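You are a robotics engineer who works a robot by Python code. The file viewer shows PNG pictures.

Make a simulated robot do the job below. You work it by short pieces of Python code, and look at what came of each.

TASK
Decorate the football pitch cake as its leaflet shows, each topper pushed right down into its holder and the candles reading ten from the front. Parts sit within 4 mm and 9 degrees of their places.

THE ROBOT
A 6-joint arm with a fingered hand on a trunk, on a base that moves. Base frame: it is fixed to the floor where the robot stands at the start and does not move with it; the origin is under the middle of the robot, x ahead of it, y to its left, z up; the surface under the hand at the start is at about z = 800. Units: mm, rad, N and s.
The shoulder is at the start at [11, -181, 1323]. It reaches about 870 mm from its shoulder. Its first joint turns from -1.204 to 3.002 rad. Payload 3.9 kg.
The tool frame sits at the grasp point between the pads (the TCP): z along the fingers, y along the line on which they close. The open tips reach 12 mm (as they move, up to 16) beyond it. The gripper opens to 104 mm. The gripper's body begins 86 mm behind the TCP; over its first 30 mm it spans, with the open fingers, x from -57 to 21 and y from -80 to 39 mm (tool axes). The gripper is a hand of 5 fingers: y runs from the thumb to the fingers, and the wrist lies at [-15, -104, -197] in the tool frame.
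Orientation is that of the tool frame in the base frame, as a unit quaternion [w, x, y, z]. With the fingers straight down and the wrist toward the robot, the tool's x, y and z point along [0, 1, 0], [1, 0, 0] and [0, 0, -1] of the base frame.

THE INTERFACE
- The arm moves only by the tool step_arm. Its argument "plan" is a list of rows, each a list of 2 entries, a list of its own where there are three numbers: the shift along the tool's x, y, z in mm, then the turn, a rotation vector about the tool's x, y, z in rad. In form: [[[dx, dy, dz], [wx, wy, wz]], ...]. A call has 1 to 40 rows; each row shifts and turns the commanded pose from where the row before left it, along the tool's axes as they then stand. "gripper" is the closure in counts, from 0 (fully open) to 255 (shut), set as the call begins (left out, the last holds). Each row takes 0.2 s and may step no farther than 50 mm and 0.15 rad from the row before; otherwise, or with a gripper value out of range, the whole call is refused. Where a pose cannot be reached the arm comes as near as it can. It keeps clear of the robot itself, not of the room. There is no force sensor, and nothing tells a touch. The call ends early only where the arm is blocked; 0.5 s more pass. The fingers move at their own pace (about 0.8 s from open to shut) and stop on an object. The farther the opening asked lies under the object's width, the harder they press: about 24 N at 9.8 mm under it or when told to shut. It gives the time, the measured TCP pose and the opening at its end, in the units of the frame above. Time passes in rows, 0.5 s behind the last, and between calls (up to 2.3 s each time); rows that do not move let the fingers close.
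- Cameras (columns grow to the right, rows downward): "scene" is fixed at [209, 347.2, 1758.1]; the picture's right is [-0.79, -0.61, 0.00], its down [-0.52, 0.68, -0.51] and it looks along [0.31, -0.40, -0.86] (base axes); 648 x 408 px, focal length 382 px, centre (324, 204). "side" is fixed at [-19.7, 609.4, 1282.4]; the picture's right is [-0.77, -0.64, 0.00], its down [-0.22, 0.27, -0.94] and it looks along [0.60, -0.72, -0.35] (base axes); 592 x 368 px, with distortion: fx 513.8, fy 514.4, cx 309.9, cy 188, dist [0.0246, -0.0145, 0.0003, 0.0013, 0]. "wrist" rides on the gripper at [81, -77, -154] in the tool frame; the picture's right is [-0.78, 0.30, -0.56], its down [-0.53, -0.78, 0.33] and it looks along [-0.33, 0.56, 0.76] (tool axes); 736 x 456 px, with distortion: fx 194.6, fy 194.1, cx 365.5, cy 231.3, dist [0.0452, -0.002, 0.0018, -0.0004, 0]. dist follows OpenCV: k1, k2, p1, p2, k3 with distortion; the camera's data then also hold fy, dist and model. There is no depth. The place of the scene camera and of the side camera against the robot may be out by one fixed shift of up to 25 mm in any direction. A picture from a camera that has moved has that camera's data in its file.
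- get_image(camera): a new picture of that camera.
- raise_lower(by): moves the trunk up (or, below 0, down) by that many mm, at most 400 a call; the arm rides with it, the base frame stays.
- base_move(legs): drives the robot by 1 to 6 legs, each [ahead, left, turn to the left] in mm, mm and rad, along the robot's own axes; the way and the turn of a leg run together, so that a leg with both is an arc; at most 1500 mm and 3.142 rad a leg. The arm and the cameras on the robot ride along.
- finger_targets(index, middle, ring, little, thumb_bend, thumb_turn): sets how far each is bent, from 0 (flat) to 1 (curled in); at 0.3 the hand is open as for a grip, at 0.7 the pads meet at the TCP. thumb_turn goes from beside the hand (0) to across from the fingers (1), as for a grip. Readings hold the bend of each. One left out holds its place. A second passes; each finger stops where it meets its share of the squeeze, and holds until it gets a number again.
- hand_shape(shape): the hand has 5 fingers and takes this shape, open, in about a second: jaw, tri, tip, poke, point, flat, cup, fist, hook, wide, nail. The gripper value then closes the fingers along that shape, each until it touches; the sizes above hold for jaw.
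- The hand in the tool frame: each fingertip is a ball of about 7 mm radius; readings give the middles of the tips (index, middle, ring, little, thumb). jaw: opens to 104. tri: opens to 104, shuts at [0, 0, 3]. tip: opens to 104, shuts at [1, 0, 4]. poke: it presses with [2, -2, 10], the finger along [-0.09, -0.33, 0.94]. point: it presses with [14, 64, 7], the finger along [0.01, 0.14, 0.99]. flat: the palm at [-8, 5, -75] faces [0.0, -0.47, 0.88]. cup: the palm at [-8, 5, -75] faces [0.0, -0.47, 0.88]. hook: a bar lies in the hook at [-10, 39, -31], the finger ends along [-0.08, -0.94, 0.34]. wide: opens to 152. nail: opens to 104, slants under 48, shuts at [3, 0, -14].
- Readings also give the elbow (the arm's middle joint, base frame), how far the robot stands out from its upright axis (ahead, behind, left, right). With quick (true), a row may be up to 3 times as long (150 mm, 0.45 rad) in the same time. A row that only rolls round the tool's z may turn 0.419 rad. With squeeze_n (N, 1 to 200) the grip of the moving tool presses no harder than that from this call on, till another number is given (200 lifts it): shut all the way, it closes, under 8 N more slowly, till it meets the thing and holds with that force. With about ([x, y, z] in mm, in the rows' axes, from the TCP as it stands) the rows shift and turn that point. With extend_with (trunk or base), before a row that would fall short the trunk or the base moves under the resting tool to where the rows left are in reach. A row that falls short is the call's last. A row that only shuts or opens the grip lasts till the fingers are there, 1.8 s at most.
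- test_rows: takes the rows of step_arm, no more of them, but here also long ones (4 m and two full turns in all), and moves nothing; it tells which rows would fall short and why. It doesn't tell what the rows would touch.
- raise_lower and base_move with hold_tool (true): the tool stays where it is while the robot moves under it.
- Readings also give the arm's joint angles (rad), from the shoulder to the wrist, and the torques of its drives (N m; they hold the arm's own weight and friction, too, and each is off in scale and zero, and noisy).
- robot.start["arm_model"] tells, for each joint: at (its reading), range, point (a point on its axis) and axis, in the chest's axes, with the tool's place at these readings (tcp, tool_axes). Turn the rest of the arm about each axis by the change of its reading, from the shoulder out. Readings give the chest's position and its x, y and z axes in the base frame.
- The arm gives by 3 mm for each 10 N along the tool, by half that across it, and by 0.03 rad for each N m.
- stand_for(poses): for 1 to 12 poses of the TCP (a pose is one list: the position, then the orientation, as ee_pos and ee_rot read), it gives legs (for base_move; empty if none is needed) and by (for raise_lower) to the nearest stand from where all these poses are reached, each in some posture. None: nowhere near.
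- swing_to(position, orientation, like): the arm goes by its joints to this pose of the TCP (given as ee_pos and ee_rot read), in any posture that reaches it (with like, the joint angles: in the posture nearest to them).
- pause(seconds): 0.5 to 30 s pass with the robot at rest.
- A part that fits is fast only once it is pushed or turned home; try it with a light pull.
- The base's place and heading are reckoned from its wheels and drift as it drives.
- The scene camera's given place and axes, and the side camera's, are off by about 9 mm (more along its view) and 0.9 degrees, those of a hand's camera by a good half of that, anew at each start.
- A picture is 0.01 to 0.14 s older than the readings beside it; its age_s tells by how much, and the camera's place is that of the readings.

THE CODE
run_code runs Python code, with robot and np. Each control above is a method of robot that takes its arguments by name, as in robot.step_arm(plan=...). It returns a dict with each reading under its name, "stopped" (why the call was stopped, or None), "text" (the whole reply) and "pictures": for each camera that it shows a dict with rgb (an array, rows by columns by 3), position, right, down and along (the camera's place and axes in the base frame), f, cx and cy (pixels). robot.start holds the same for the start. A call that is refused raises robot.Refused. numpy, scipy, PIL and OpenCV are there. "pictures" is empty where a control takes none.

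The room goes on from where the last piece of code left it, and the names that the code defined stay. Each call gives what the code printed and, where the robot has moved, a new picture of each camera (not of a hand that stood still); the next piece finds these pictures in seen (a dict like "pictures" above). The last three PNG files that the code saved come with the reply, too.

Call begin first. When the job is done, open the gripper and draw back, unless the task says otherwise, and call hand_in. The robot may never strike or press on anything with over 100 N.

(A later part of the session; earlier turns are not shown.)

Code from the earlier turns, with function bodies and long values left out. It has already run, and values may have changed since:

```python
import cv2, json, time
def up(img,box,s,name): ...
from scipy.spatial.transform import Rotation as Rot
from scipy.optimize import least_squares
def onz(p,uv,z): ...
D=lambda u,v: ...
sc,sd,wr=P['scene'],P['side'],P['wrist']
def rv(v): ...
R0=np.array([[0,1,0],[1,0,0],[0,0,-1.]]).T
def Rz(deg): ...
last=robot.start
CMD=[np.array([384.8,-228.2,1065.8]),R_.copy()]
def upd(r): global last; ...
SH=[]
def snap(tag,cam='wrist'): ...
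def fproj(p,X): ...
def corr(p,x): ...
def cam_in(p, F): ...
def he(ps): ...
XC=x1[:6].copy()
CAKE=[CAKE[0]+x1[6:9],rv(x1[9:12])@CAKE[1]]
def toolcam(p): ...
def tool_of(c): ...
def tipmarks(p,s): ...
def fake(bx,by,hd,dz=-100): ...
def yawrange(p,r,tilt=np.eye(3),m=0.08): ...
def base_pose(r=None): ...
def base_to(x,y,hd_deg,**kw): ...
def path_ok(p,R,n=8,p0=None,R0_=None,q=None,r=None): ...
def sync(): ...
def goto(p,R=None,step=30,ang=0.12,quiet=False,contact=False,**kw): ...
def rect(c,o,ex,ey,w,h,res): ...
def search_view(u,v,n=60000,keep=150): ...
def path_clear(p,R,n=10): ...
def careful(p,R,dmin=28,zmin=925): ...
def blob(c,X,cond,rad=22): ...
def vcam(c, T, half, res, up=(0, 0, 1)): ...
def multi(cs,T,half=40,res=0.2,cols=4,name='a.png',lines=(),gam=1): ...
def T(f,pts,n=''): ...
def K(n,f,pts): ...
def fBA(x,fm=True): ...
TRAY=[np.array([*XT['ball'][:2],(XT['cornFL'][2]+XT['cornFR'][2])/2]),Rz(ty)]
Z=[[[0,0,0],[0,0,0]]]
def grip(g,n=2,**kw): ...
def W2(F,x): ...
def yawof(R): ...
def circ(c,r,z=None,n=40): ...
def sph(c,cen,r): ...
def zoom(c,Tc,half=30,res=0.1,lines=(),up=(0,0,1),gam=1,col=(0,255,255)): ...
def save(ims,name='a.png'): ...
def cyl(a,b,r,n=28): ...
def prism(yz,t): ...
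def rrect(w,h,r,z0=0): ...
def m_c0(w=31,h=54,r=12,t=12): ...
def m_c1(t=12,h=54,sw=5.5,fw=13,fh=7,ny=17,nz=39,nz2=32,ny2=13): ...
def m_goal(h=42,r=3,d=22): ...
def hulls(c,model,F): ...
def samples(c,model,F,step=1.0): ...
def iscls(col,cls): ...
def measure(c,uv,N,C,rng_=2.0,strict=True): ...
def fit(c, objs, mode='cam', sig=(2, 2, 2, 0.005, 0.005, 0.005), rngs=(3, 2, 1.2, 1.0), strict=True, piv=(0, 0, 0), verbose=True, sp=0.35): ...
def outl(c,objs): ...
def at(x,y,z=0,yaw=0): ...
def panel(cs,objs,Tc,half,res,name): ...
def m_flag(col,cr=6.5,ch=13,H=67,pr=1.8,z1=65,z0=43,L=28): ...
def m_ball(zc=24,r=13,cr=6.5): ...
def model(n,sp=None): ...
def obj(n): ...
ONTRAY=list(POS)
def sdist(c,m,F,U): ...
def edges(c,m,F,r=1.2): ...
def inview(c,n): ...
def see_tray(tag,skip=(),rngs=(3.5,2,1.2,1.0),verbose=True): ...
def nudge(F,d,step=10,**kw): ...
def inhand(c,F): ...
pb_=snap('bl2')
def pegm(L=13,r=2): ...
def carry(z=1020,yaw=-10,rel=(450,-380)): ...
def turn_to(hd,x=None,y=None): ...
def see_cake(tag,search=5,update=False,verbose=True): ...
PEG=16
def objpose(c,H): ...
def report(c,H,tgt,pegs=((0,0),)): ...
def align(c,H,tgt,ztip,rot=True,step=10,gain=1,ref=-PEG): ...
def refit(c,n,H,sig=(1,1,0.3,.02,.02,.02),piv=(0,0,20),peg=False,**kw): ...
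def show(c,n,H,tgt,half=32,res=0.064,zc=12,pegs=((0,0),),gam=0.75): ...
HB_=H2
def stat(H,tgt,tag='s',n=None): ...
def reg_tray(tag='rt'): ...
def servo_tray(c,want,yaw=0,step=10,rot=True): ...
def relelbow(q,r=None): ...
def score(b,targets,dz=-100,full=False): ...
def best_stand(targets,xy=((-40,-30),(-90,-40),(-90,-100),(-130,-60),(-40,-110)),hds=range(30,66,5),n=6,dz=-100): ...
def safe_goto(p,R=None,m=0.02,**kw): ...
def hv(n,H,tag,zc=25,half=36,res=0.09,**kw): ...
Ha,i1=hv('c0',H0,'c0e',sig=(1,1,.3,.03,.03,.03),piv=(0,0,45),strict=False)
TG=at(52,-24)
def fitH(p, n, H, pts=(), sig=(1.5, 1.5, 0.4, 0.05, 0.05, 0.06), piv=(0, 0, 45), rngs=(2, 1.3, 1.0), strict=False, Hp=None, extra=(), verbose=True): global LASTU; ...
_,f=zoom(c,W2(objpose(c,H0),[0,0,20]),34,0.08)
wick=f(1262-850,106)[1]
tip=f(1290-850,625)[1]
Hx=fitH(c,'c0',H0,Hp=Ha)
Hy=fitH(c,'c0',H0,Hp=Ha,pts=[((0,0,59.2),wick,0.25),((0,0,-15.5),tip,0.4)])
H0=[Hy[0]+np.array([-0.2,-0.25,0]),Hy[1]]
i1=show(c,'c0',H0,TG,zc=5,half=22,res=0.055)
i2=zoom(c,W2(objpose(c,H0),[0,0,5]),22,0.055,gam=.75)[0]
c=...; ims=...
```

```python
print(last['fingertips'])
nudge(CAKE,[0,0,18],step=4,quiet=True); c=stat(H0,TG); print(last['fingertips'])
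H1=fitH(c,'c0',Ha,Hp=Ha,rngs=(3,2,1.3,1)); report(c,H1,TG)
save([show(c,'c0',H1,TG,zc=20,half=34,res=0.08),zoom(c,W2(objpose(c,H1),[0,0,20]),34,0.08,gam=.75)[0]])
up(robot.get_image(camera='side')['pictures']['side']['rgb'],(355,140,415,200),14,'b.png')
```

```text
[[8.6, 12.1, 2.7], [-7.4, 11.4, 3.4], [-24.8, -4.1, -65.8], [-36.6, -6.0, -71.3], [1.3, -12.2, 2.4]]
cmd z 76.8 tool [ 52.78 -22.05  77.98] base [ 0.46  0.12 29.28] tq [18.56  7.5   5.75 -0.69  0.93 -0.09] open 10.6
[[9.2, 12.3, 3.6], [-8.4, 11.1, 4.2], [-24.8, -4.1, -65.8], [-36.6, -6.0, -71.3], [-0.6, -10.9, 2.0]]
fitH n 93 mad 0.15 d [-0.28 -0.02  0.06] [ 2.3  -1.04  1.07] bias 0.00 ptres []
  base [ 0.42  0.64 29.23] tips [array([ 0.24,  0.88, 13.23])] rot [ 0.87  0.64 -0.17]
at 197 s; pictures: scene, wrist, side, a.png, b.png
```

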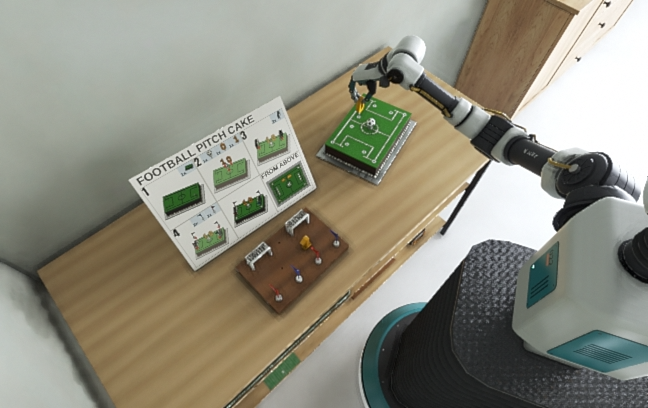

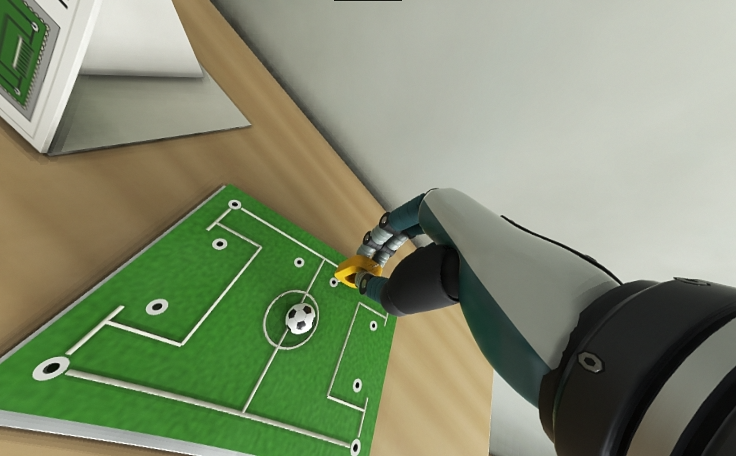

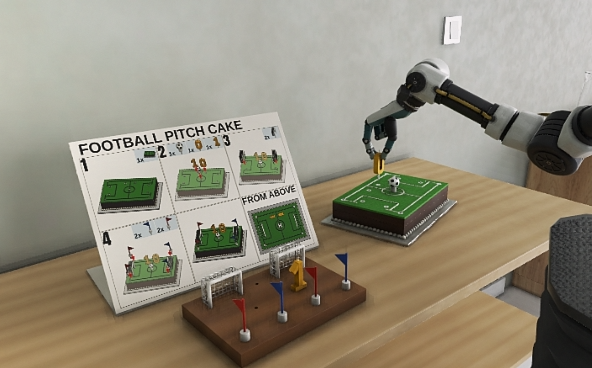

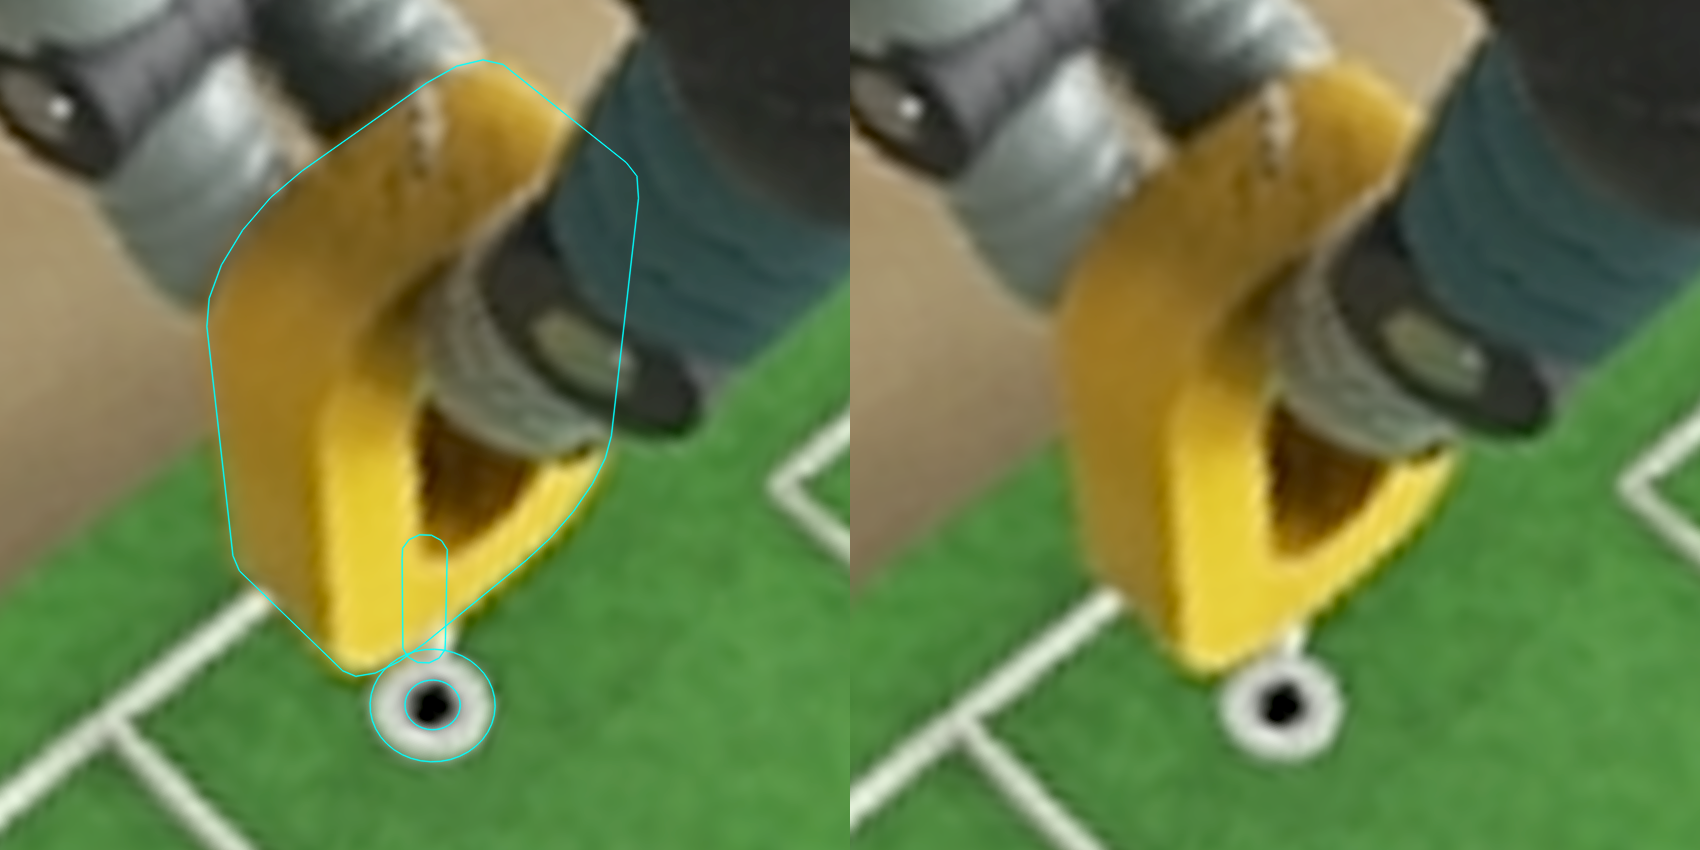

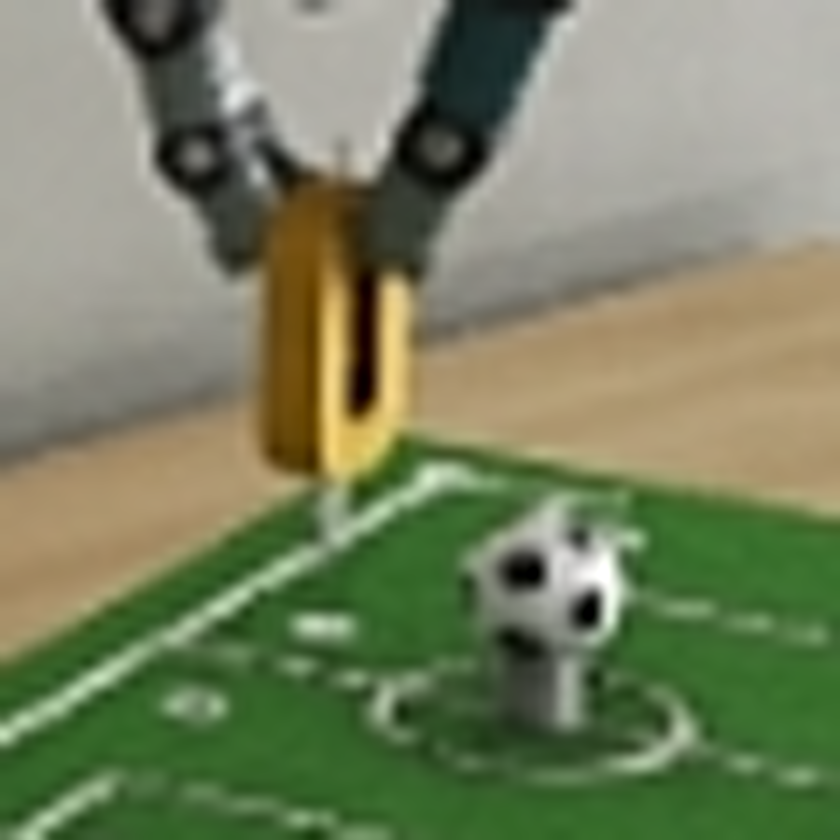

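```python
nudge(CAKE,[-22,-6,3],step=10,quiet=True)
def avg_snap(tag,n=4):
    ps=[snap(tag) for i in range(n)]; p=dict(ps[-1]); p['rgb']=np.mean([q['rgb'] for q in ps],0).round().astype(np.uint8); return p
p=avg_snap('peg'); ct=toolcam(p); Tt=W2(H1,[0,0,-17.2]); print(Tt)
im,f=zoom(ct,Tt,10,0.025,[circ(Tt,2)],up=(0,0,-1))
pb=dict(ct); pb['rgb']=np.repeat(ct['rgb'][...,2:3],3,2); im2,_=zoom(pb,Tt,10,0.025,[circ(Tt,2)],up=(0,0,-1))
save([im,im2])
pk=[q for q in SH if q['tag']=='k3'][0]; Tb=W2(HB_,[0,0,-16]); 
save([zoom(toolcam(q),Tb,10,0.025,[circ(Tb,2)],up=(0,0,-1))[0] for q in(pk,pb_)],'b.png')
```

```text
[-1.93 -1.82 65.91]
at 198 s; pictures: scene, wrist, side, a.png, b.png
```

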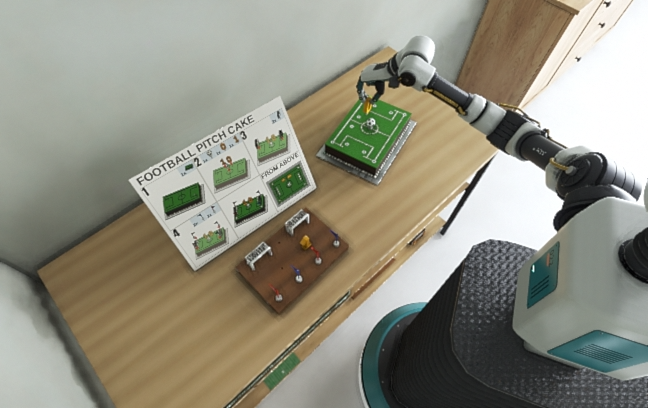

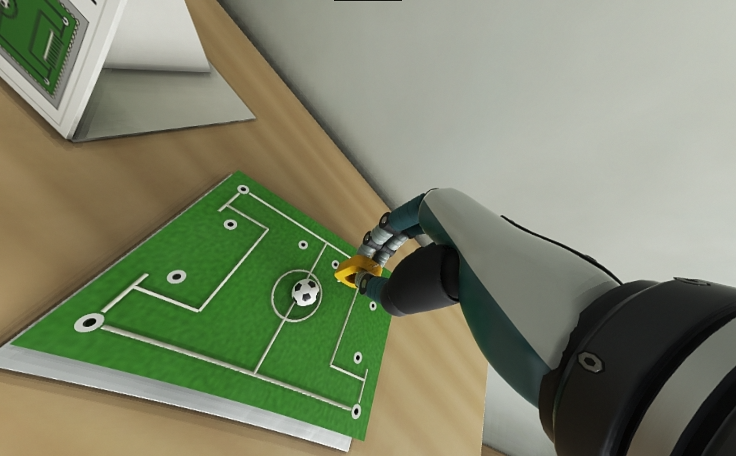

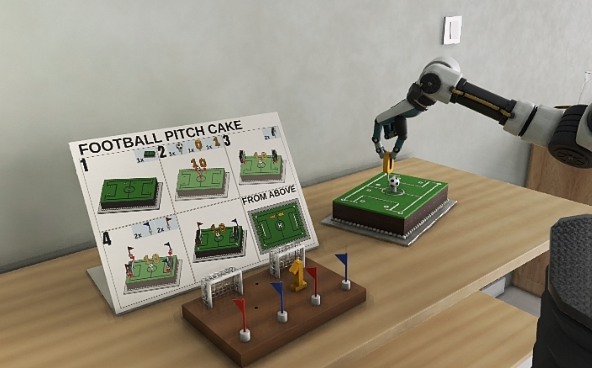

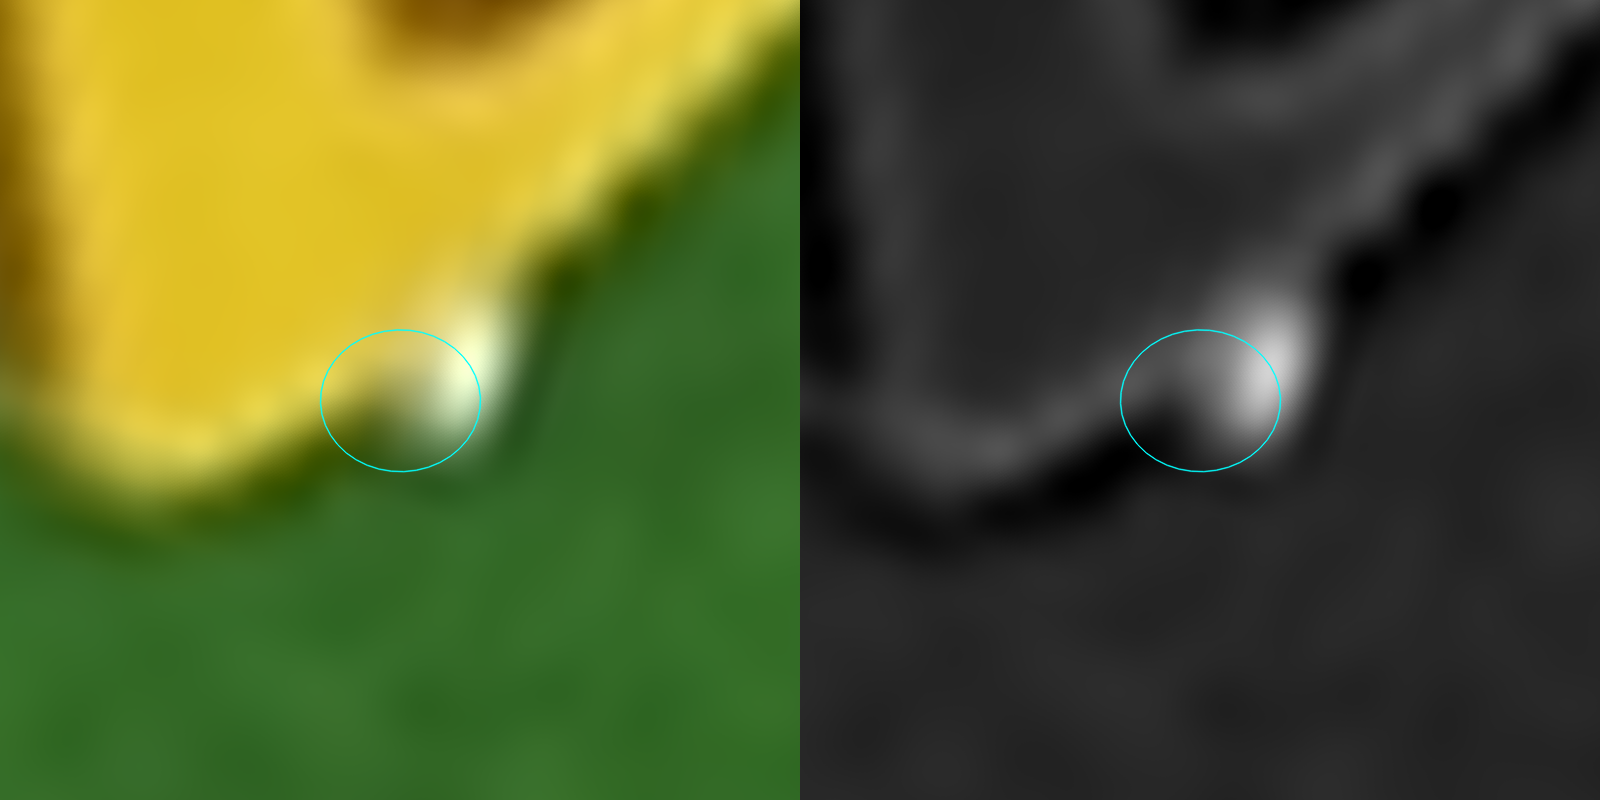

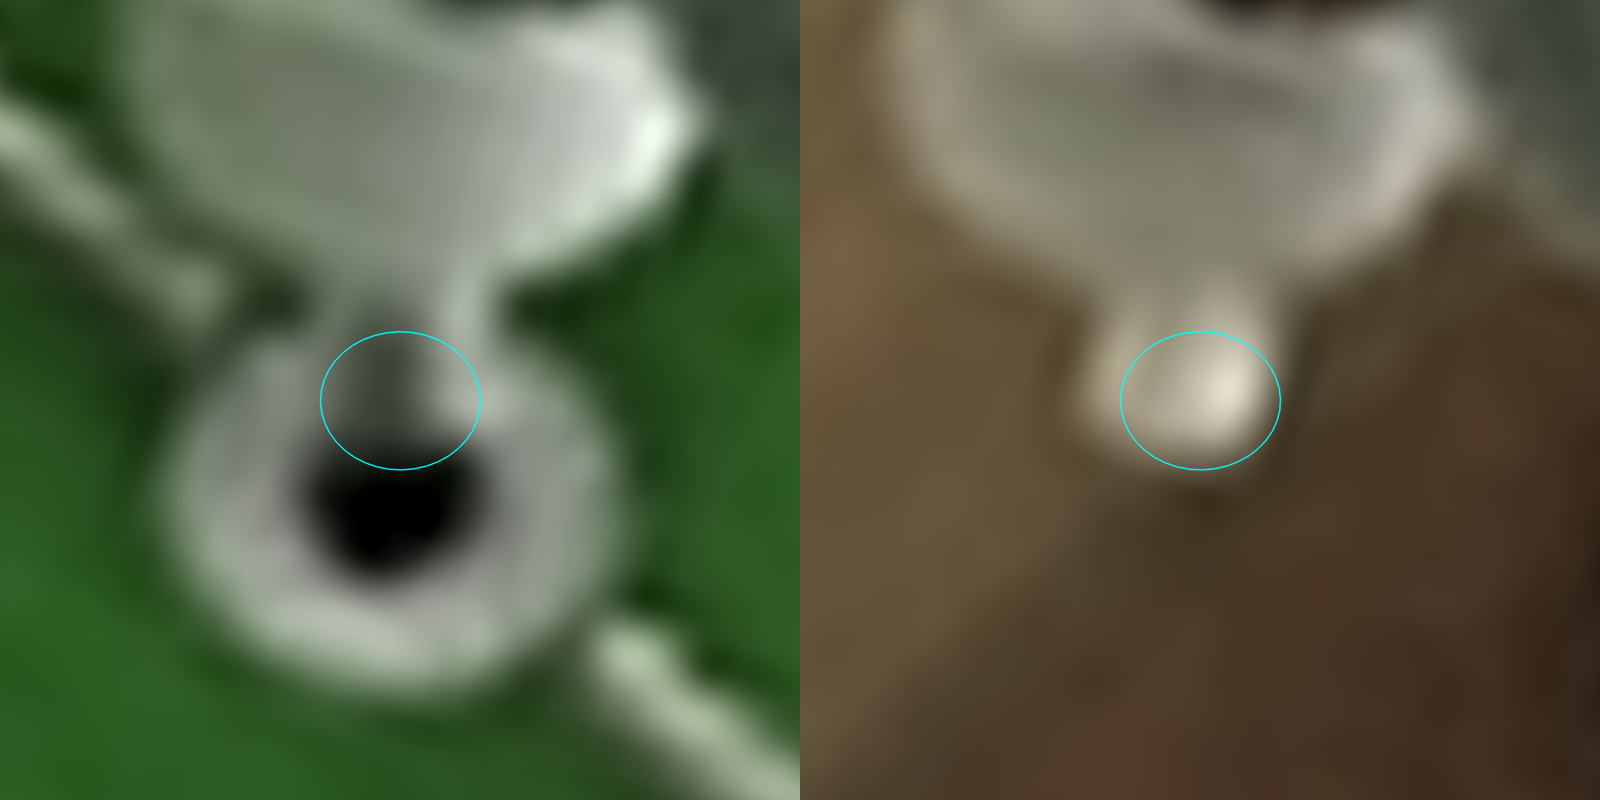

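```python
def pin(H,tip):  # shift H so its peg tip (length PEG) is at tip
    return [H[0]+np.array(tip)-W2(H,[0,0,-PEG]),H[1]]
tip=onz(ct,f(420,388)[1],65.9); print(tip); H0=pin(H1,tip)
def center(H,TG,z,tol=0.35,n=5,pegs=((0,0),),rot=False):
    c=see_cake('cc',verbose=False)
    for i in range(n):
        F=objpose(c,H); e=W2(F,[0,0,-PEG])-TG[0]-[0,0,z]
        if np.hypot(*e[:2])<tol and abs(e[2])<0.9: break
        align(c,H,TG,z,rot=rot and i==0,gain=1 if np.hypot(*e[:2])>2 else 0.65); c=see_cake('cc',verbose=False)
        print('   err',W2(objpose(c,H),[0,0,-PEG])-TG[0])
    report(c,H,TG,pegs); return c
def poke(H,TG,dz,step=1.5):
    nudge(CAKE,[0,0,dz],step=step,quiet=True,contact=True); c=see_cake('pk',verbose=False); F=objpose(c,H)
    lag=tool_of(c)[0][2]-(CMD[0][2]-CAKE[0][2]); print('tip',W2(F,[0,0,-PEG])-TG[0],'lag %.1f'%lag,'tq',np.array(last['joint torques'])[[0,3,5]],last['opening']); return c,lag
c=center(H0,TG,10); c=center(H0,TG,2.2); ims=[show(c,'c0',H0,TG,zc=0,half=16,res=0.06)]
for dz in(-1.8,-1.8):
    c,lag=poke(H0,TG,dz); ims+=[show(c,'c0',H0,TG,zc=0,half=16,res=0.06)]
save(ims)
```

```text
[-2.52 -1.96 65.9 ]
   err [0.13 0.33 9.92]
  base [ 0.32  0.08 25.92] tips [array([0.13, 0.33, 9.92])] rot [ 0.87  0.71 -0.15]
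   err [0.18 1.27 1.69]
   err [ 0.21 -0.3   2.75]
   err [ 0.13 -0.28  2.72]
  base [ 0.32 -0.51 18.71] tips [array([ 0.13, -0.28,  2.72])] rot [ 0.83  0.67 -0.17]
tip [ 0.67 -0.05 -0.13] lag 1.6 tq [18.39  5.49  1.08] 10.6
tip [ 0.15 -0.13 -1.74] lag 1.8 tq [16.97  5.32  1.16] 10.6
at 202 s; pictures: scene, wrist, side, a.png
```

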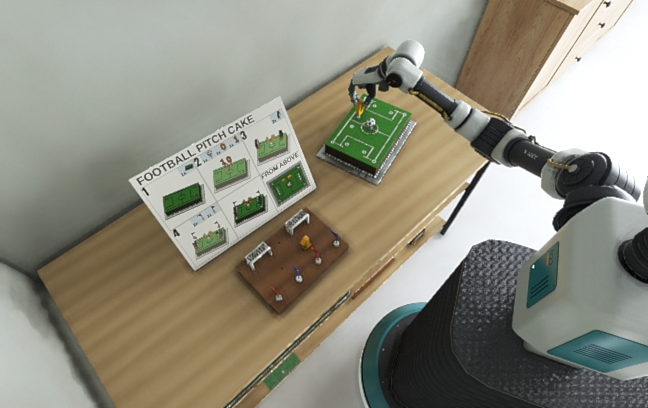

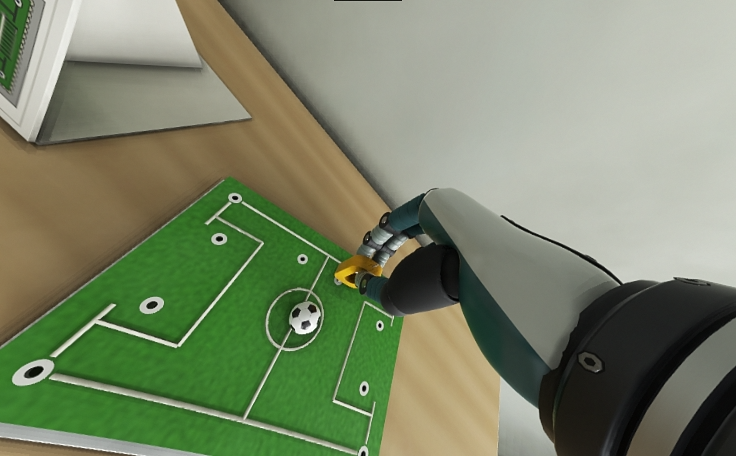

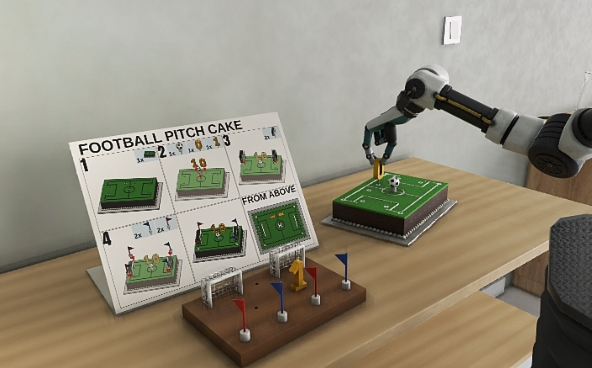

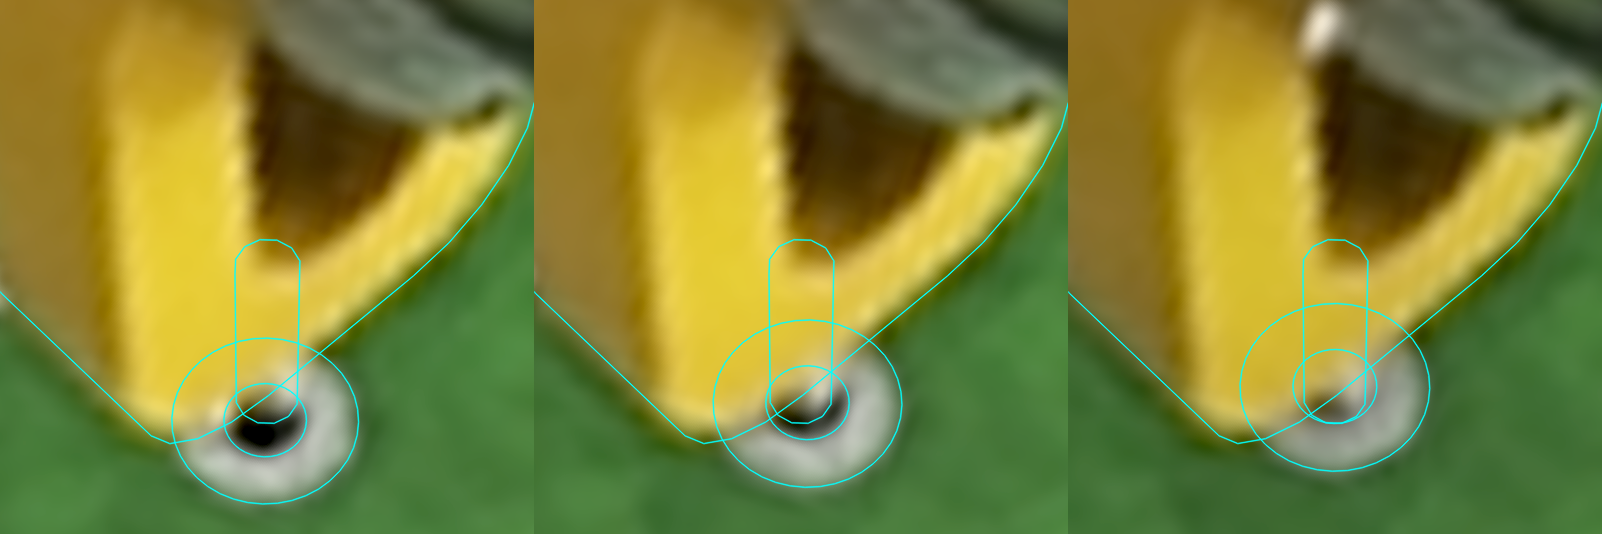

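```python
def seat(H,TG,lag0,steps=(-2.5,-4,-4,-3,-2,-2,-2),over=3.0):
    for dz in steps:
        c,lag=poke(H,TG,dz,step=2)
        if lag-lag0>over: break
    return c
c=seat(H0,TG,1.5)
save([show(c,'c0',H0,TG,zc=20,half=34,res=0.08)]); up(robot.get_image(camera='side')['pictures']['side']['rgb'],(355,140,415,200),14,'b.png')
```

```text
tip [ 0.09 -0.28 -4.4 ] lag 1.6 tq [17.86  5.84  0.97] 11.5
tip [ 0.17 -0.24 -8.19] lag 1.8 tq [16.9   5.91  1.01] 11.5
tip [  0.19  -0.33 -11.82] lag 2.2 tq [16.87  5.83  1.11] 12.1
tip [  0.36  -0.36 -15.33] lag 1.7 tq [17.07  5.77  1.06] 12.1
tip [  0.31  -0.35 -17.98] lag 1.0 tq [17.42  5.9   1.13] 12.1
tip [  0.59   0.29 -18.66] lag 2.3 tq [16.3   5.07  0.93] 12.2
tip [  0.64   0.15 -19.08] lag 3.9 tq [15.14  4.64  0.46] 12.0
at 207 s; pictures: scene, wrist, side, a.png, b.png
```

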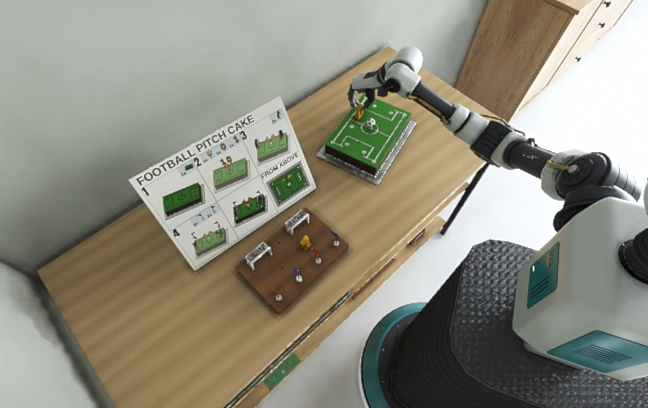

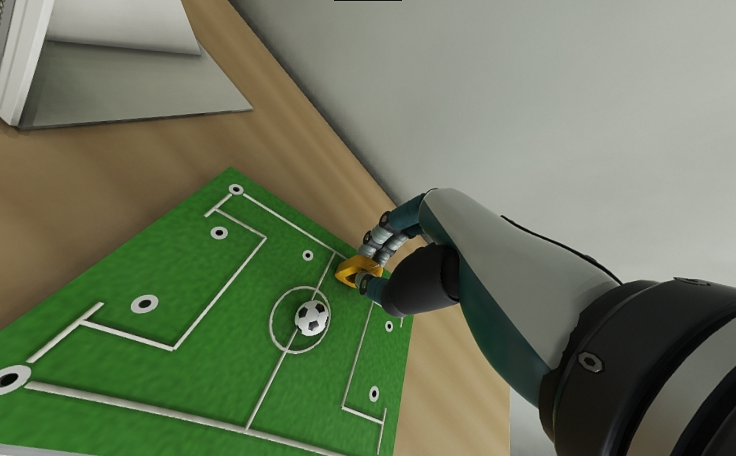

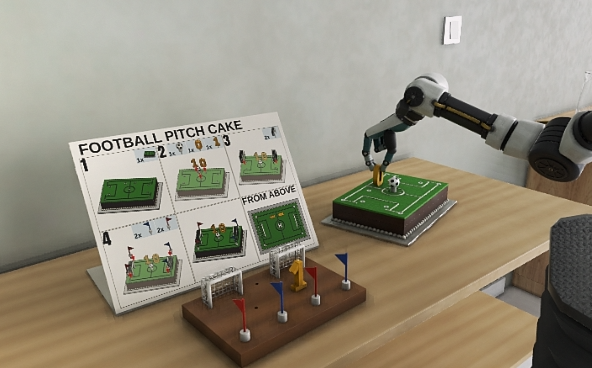

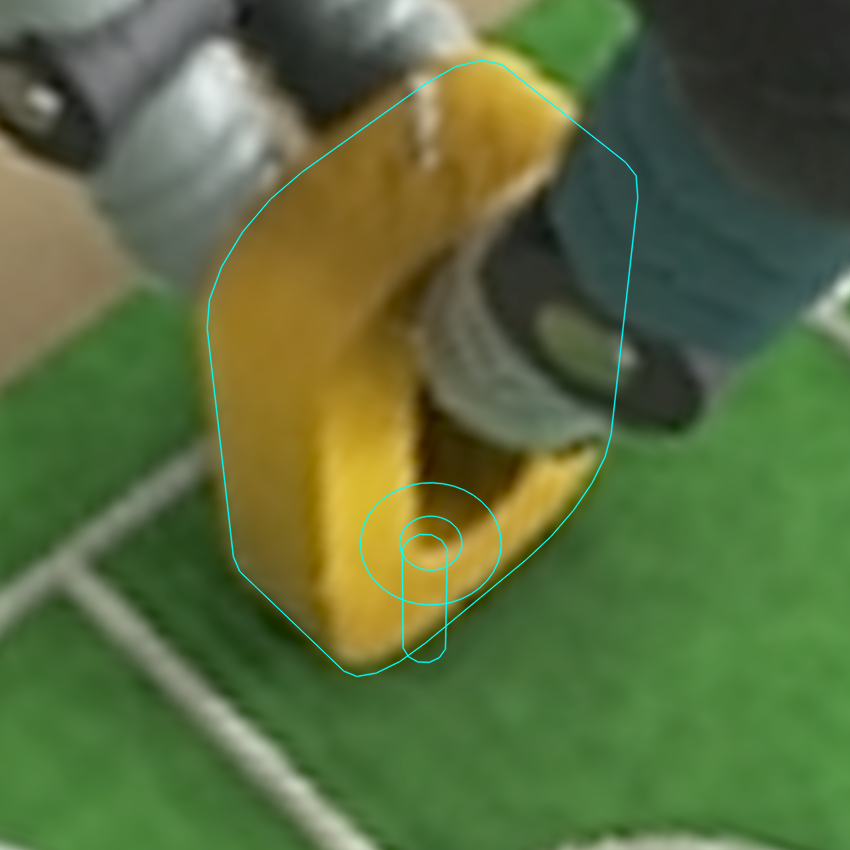

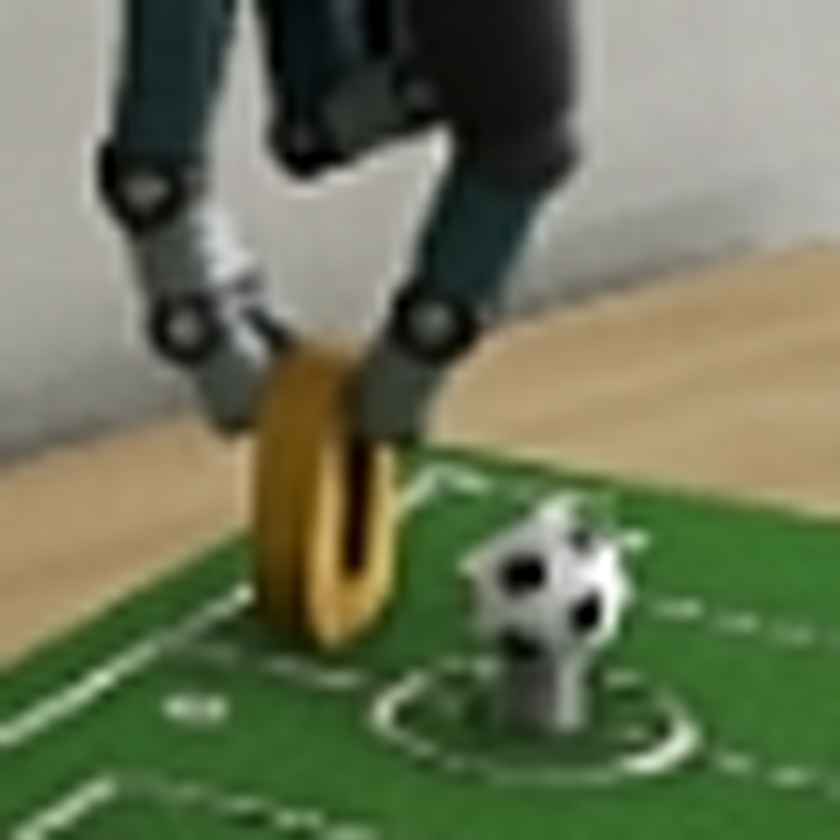

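```python
poke(H0,TG,-2); poke(H0,TG,4)
upd(robot.step_arm(plan=Z*2,gripper=255,squeeze_n=4))
grip(208,n=2); grip(185,n=2)
nudge(CAKE,[0,0,45],step=8)
def check(n,TG,tag='chk',half=34,res=0.085,zc=25,sig=(1,1,.5,.03,.03,.1)):
    c=see_cake(tag,verbose=False); F,U=fit(c,[(model(n),TG)],'obj',sig=sig,rngs=(2.5,1.5,1),strict=False)
    print(n,'offset',F[0]-TG[0],'rot',np.degrees(Rot.from_matrix(F[1]@TG[1].T).as_rotvec()))
    return zoom(c,W2(TG,[0,0,zc]),half,res,outl(c,[(model(n),TG)]),gam=.8)[0]
i1=check('c0',TG)
safe_goto(W2(CAKE,[70,-80,110]),step=20); i2=check('c0',TG); save([i1,i2])
```

```text
tip [  0.69  -0.13 -19.29] lag 5.7 tq [13.35  4.14  0.4 ] 12.0
tip [  0.63  -0.15 -18.78] lag 2.2 tq [16.84  4.98  0.71] 12.0
open 19.9 tips [[8.6, 16.4, 4.5], [-7.7, 15.6, 3.9], [-25.1, -6.4, -58.2], [-36.9, -8.2, -62.8], [0.3, -17.8, 3.0]] bend [0.63, 0.63, 0.97, 0.97, 0.62, 1.0]
open 29.5 tips [[9.7, 20.9, 4.0], [-7.7, 21.7, 3.9], [-24.7, -7.6, -55.3], [-35.2, -8.8, -61.3], [-0.4, -22.4, 3.1]] bend [0.59, 0.59, 0.95, 0.96, 0.59, 1.0]
at [ 626.8 -408.5  946.9] err [-0.27  0.7   0.03] rot [ 0.09 -0.23 -0.09] open 29.5 q [ 0.56  0.82  1.46  0.75 -1.34  0.05] 
fit n 95 mad 0.10 d [1.02 0.49 0.06] [ 0.02 -0.49 -0.12] bias 0.06
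c0 offset [1.02 0.49 0.06] rot [ 0.02 -0.49 -0.12]
at [ 649.3 -465.2  967.8] err [-0.8   0.14  0.89] rot [ 0.16 -0.14 -0.25] open 29.5 q [ 0.76  0.84  1.19  0.78 -1.34 -0.15] 
fit n 103 mad 0.09 d [1.11 0.52 0.13] [ 0.53 -0.87  0.08] bias 0.22
c0 offset [1.11 0.52 0.13] rot [ 0.53 -0.87  0.08]
at 214 s; pictures: scene, wrist, side, a.png
```

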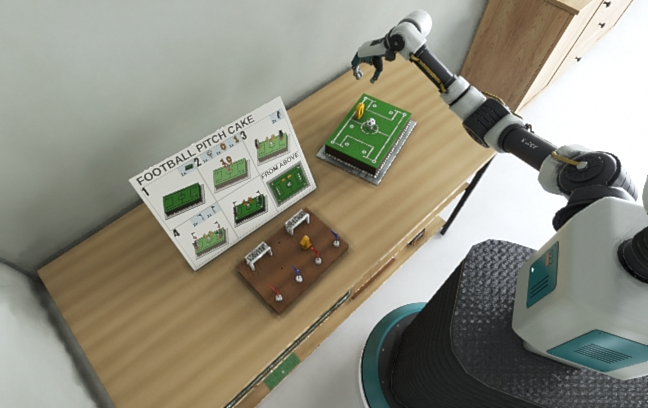

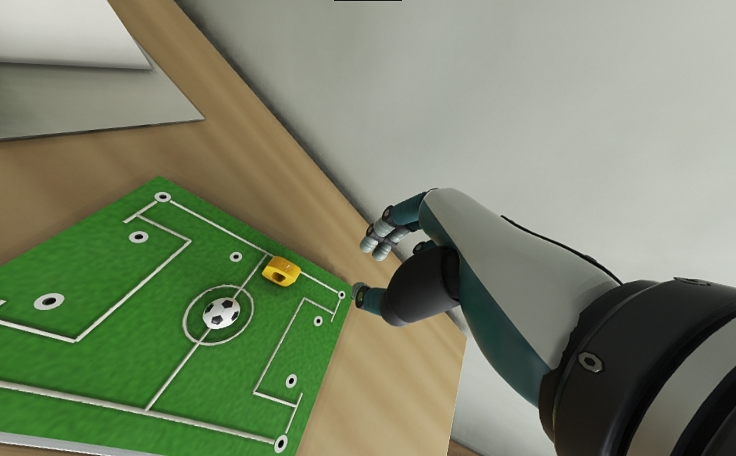

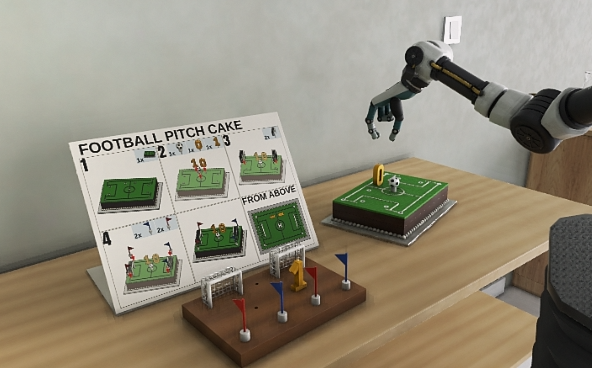

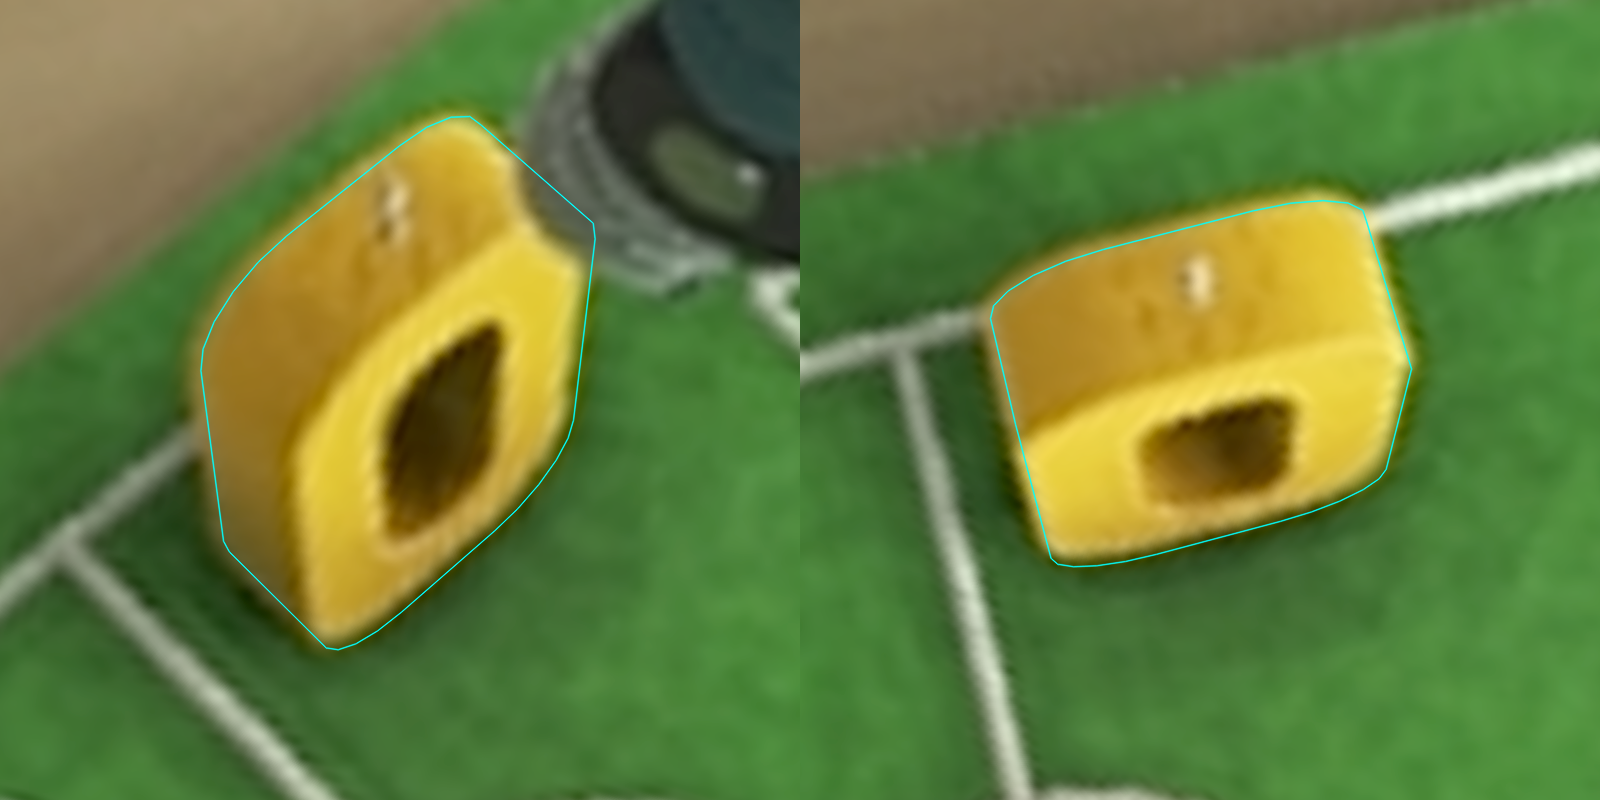

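```python
PEG=18
def to_tray(stand,want,yaw,g,zh=100):
    if CMD[0][2]<1010: safe_goto([CMD[0][0],CMD[0][1],1020],step=25)
    carry(1030); r=turn_to(stand[2],stand[0],stand[1]); assert not r or not r['stopped']
    grip(g); Rg=TRAY[1]@Rz(yaw)@R0
    safe_goto(W2(TRAY,[*want[:2],150]),Rg,step=25,ang=0.1); safe_goto(W2(TRAY,[*want[:2],zh]),step=20)
    return reg_tray()
w1=np.array([-60.1,-45.4,0])+Rz(15)@[0,3,44.5]
tg=[(W2(TRAY,[*w1[:2],z]),TRAY[1]@Rz(15)@R0) for z in(44,150)]
print(best_stand(tg,xy=((-120,-60),(-80,-50)),hds=range(25,46,5)))
c=to_tray((-120,-60,33),w1,15,184)
```

```text
[((np.float64(0.24), 0.25, 254, 1209), -120, -60, 35), ((0.19, 0.19, 270, 1159), -120, -60, 40), ((0.14, 0.14, 293, 1105), -120, -60, 45), ((np.float64(0.12), 0.23, 242, 1254), -120, -60, 30), ((np.float64(0.08), 0.13, 238, 1122), -80, -50, 40), ((0.07, 0.07, 266, 1061), -80, -50, 45)]
at [ 650.4 -465.8 1021. ] err [ 0.3  -0.46  1.  ] rot [ 0.   -0.15 -0.26] open 29.5 q [ 0.87  0.84  1.19  0.75 -1.46 -0.15] 
at [ 491.8 -287.5 1030. ] err [-2.01 -0.18  0.  ] rot [-0.23 -0.26  0.07] open 29.4 q [ 0.28  1.04  2.26  0.82 -1.62  0.71] 
base [-117.9  -55.7] 33.11696055856158 tcp [ 465.1 -130.2 1030.8] cmd diff [-1.69 -3.16  0.8 ] [-0.22 -0.13  0.44]
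open 29.4 tips [[9.7, 20.9, 4.0], [-7.7, 21.7, 3.9], [-24.7, -7.6, -55.3], [-35.2, -8.8, -61.3], [-0.4, -22.4, 3.1]] bend [0.59, 0.59, 0.95, 0.96, 0.59, 1.0]
at [491.9  54.1 974.7] err [ 0.92  1.49 -1.11] rot [-0.17  0.15  0.14] open 29.4 q [ 0.69 -0.11  1.7  -0.38 -1.74  0.31] 
at [491.9  54.8 924.6] err [ 0.92  2.19 -1.21] rot [-0.17  0.15  0.14] open 29.4 q [ 0.6  -0.1   1.67 -0.37 -1.62  0.35] 
fit n 736 mad 0.15 d [-1.54 -0.48 -1.72] [-0.07 -0.15 -0.15] bias 0.03
tray [558.38  84.02 825.21] -8.13009171543703 shift [ 1.2  -2.21 -0.61]
at 225 s; pictures: scene, wrist, side, r.png
```

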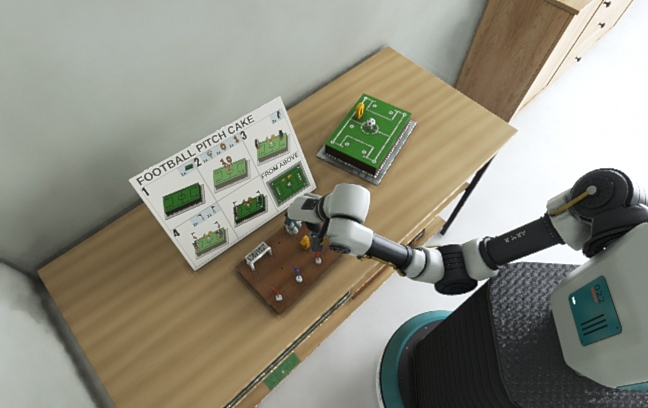

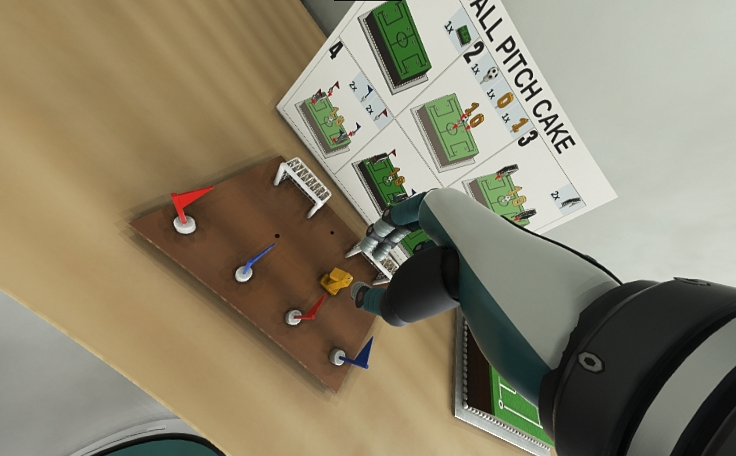

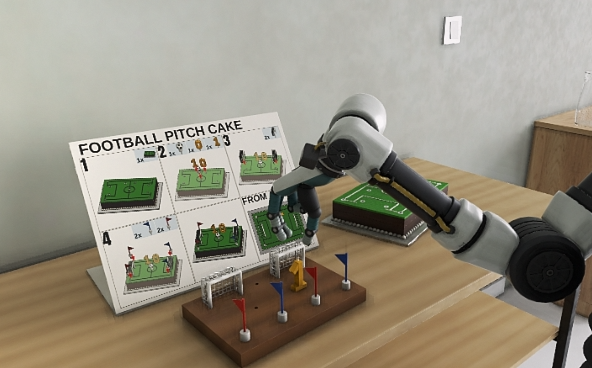

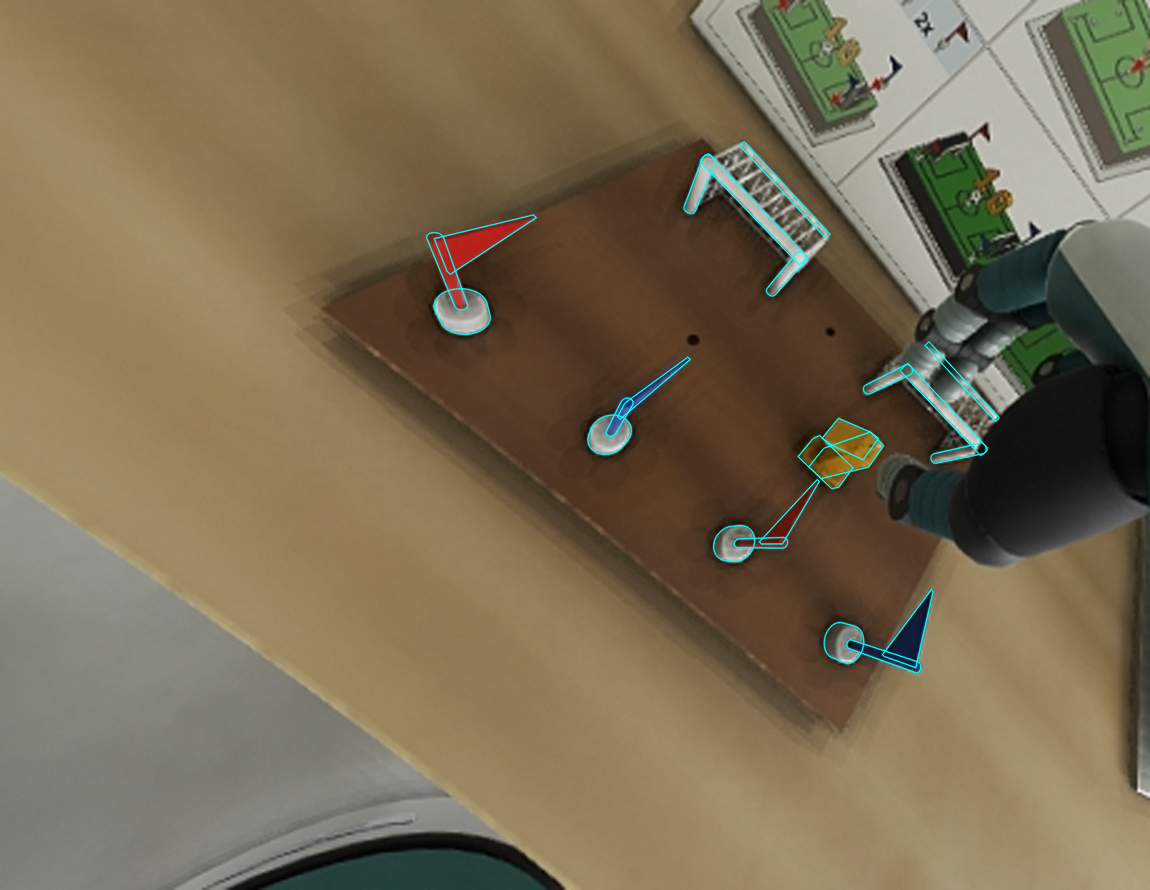

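```python
rts=[p for p in SH if p['tag']=='rt']
F_old=[np.array([556.45,84.38,825.81]),Rz(-8.064)]
cr,_=fit(cam_in(corr(rts[0],XC),F_old),[obj(n) for n in ONTRAY+['c0']],rngs=(2,1.2,1))
def face(c,x,y0,res=0.08):
    im=rect(c,np.array([x,y0+25,62.]),np.array([0,-1.,0]),np.array([0,0,-1.]),50,68,res)
    for y in range(-20,21,5): cv2.line(im,(int((25-y)/res),0),(int((25-y)/res),8 if y else 30),(0,255,255),1)
    for z in range(0,61,5): cv2.line(im,(0,int((62-z)/res)),(8 if z%10 else 20,int((62-z)/res)),(0,255,255),1)
    return im
sdc=dict(sd); sdc['tag']='side'
sdc=cam_in(sdc,TRAY)
obs_=[((-114.8,104.5,6.3),D(740,940)),((-114.8,34.8,6.3),D(889,866)),((-114.8,-34.9,6.3),D(1023,800)),((-114.8,-104.6,6.3),D(1144,740)),((0,0,23.4),D(787,685)),((-114.8,-104.6,66),D(1146,613))]
s=least_squares(lambda x:np.r_[np.concatenate([fproj(corr(sdc,x),np.array(a))[0]-b for a,b in obs_])/0.3,x[:3]/15,x[3:]/0.02],np.zeros(6),x_scale=[1,1,1,.001,.001,.001]); sdc=corr(sdc,s.x)
save([face(cr,-66.4,-45),face(sdc,-66.4,-45),face(c,-66.4,-45)])
```

```text
fit n 641 mad 0.16 d [ 0.44 -0.03 -0.29] [-0.1  -0.23  0.02] bias 0.02
at 225 s; pictures: a.png
```

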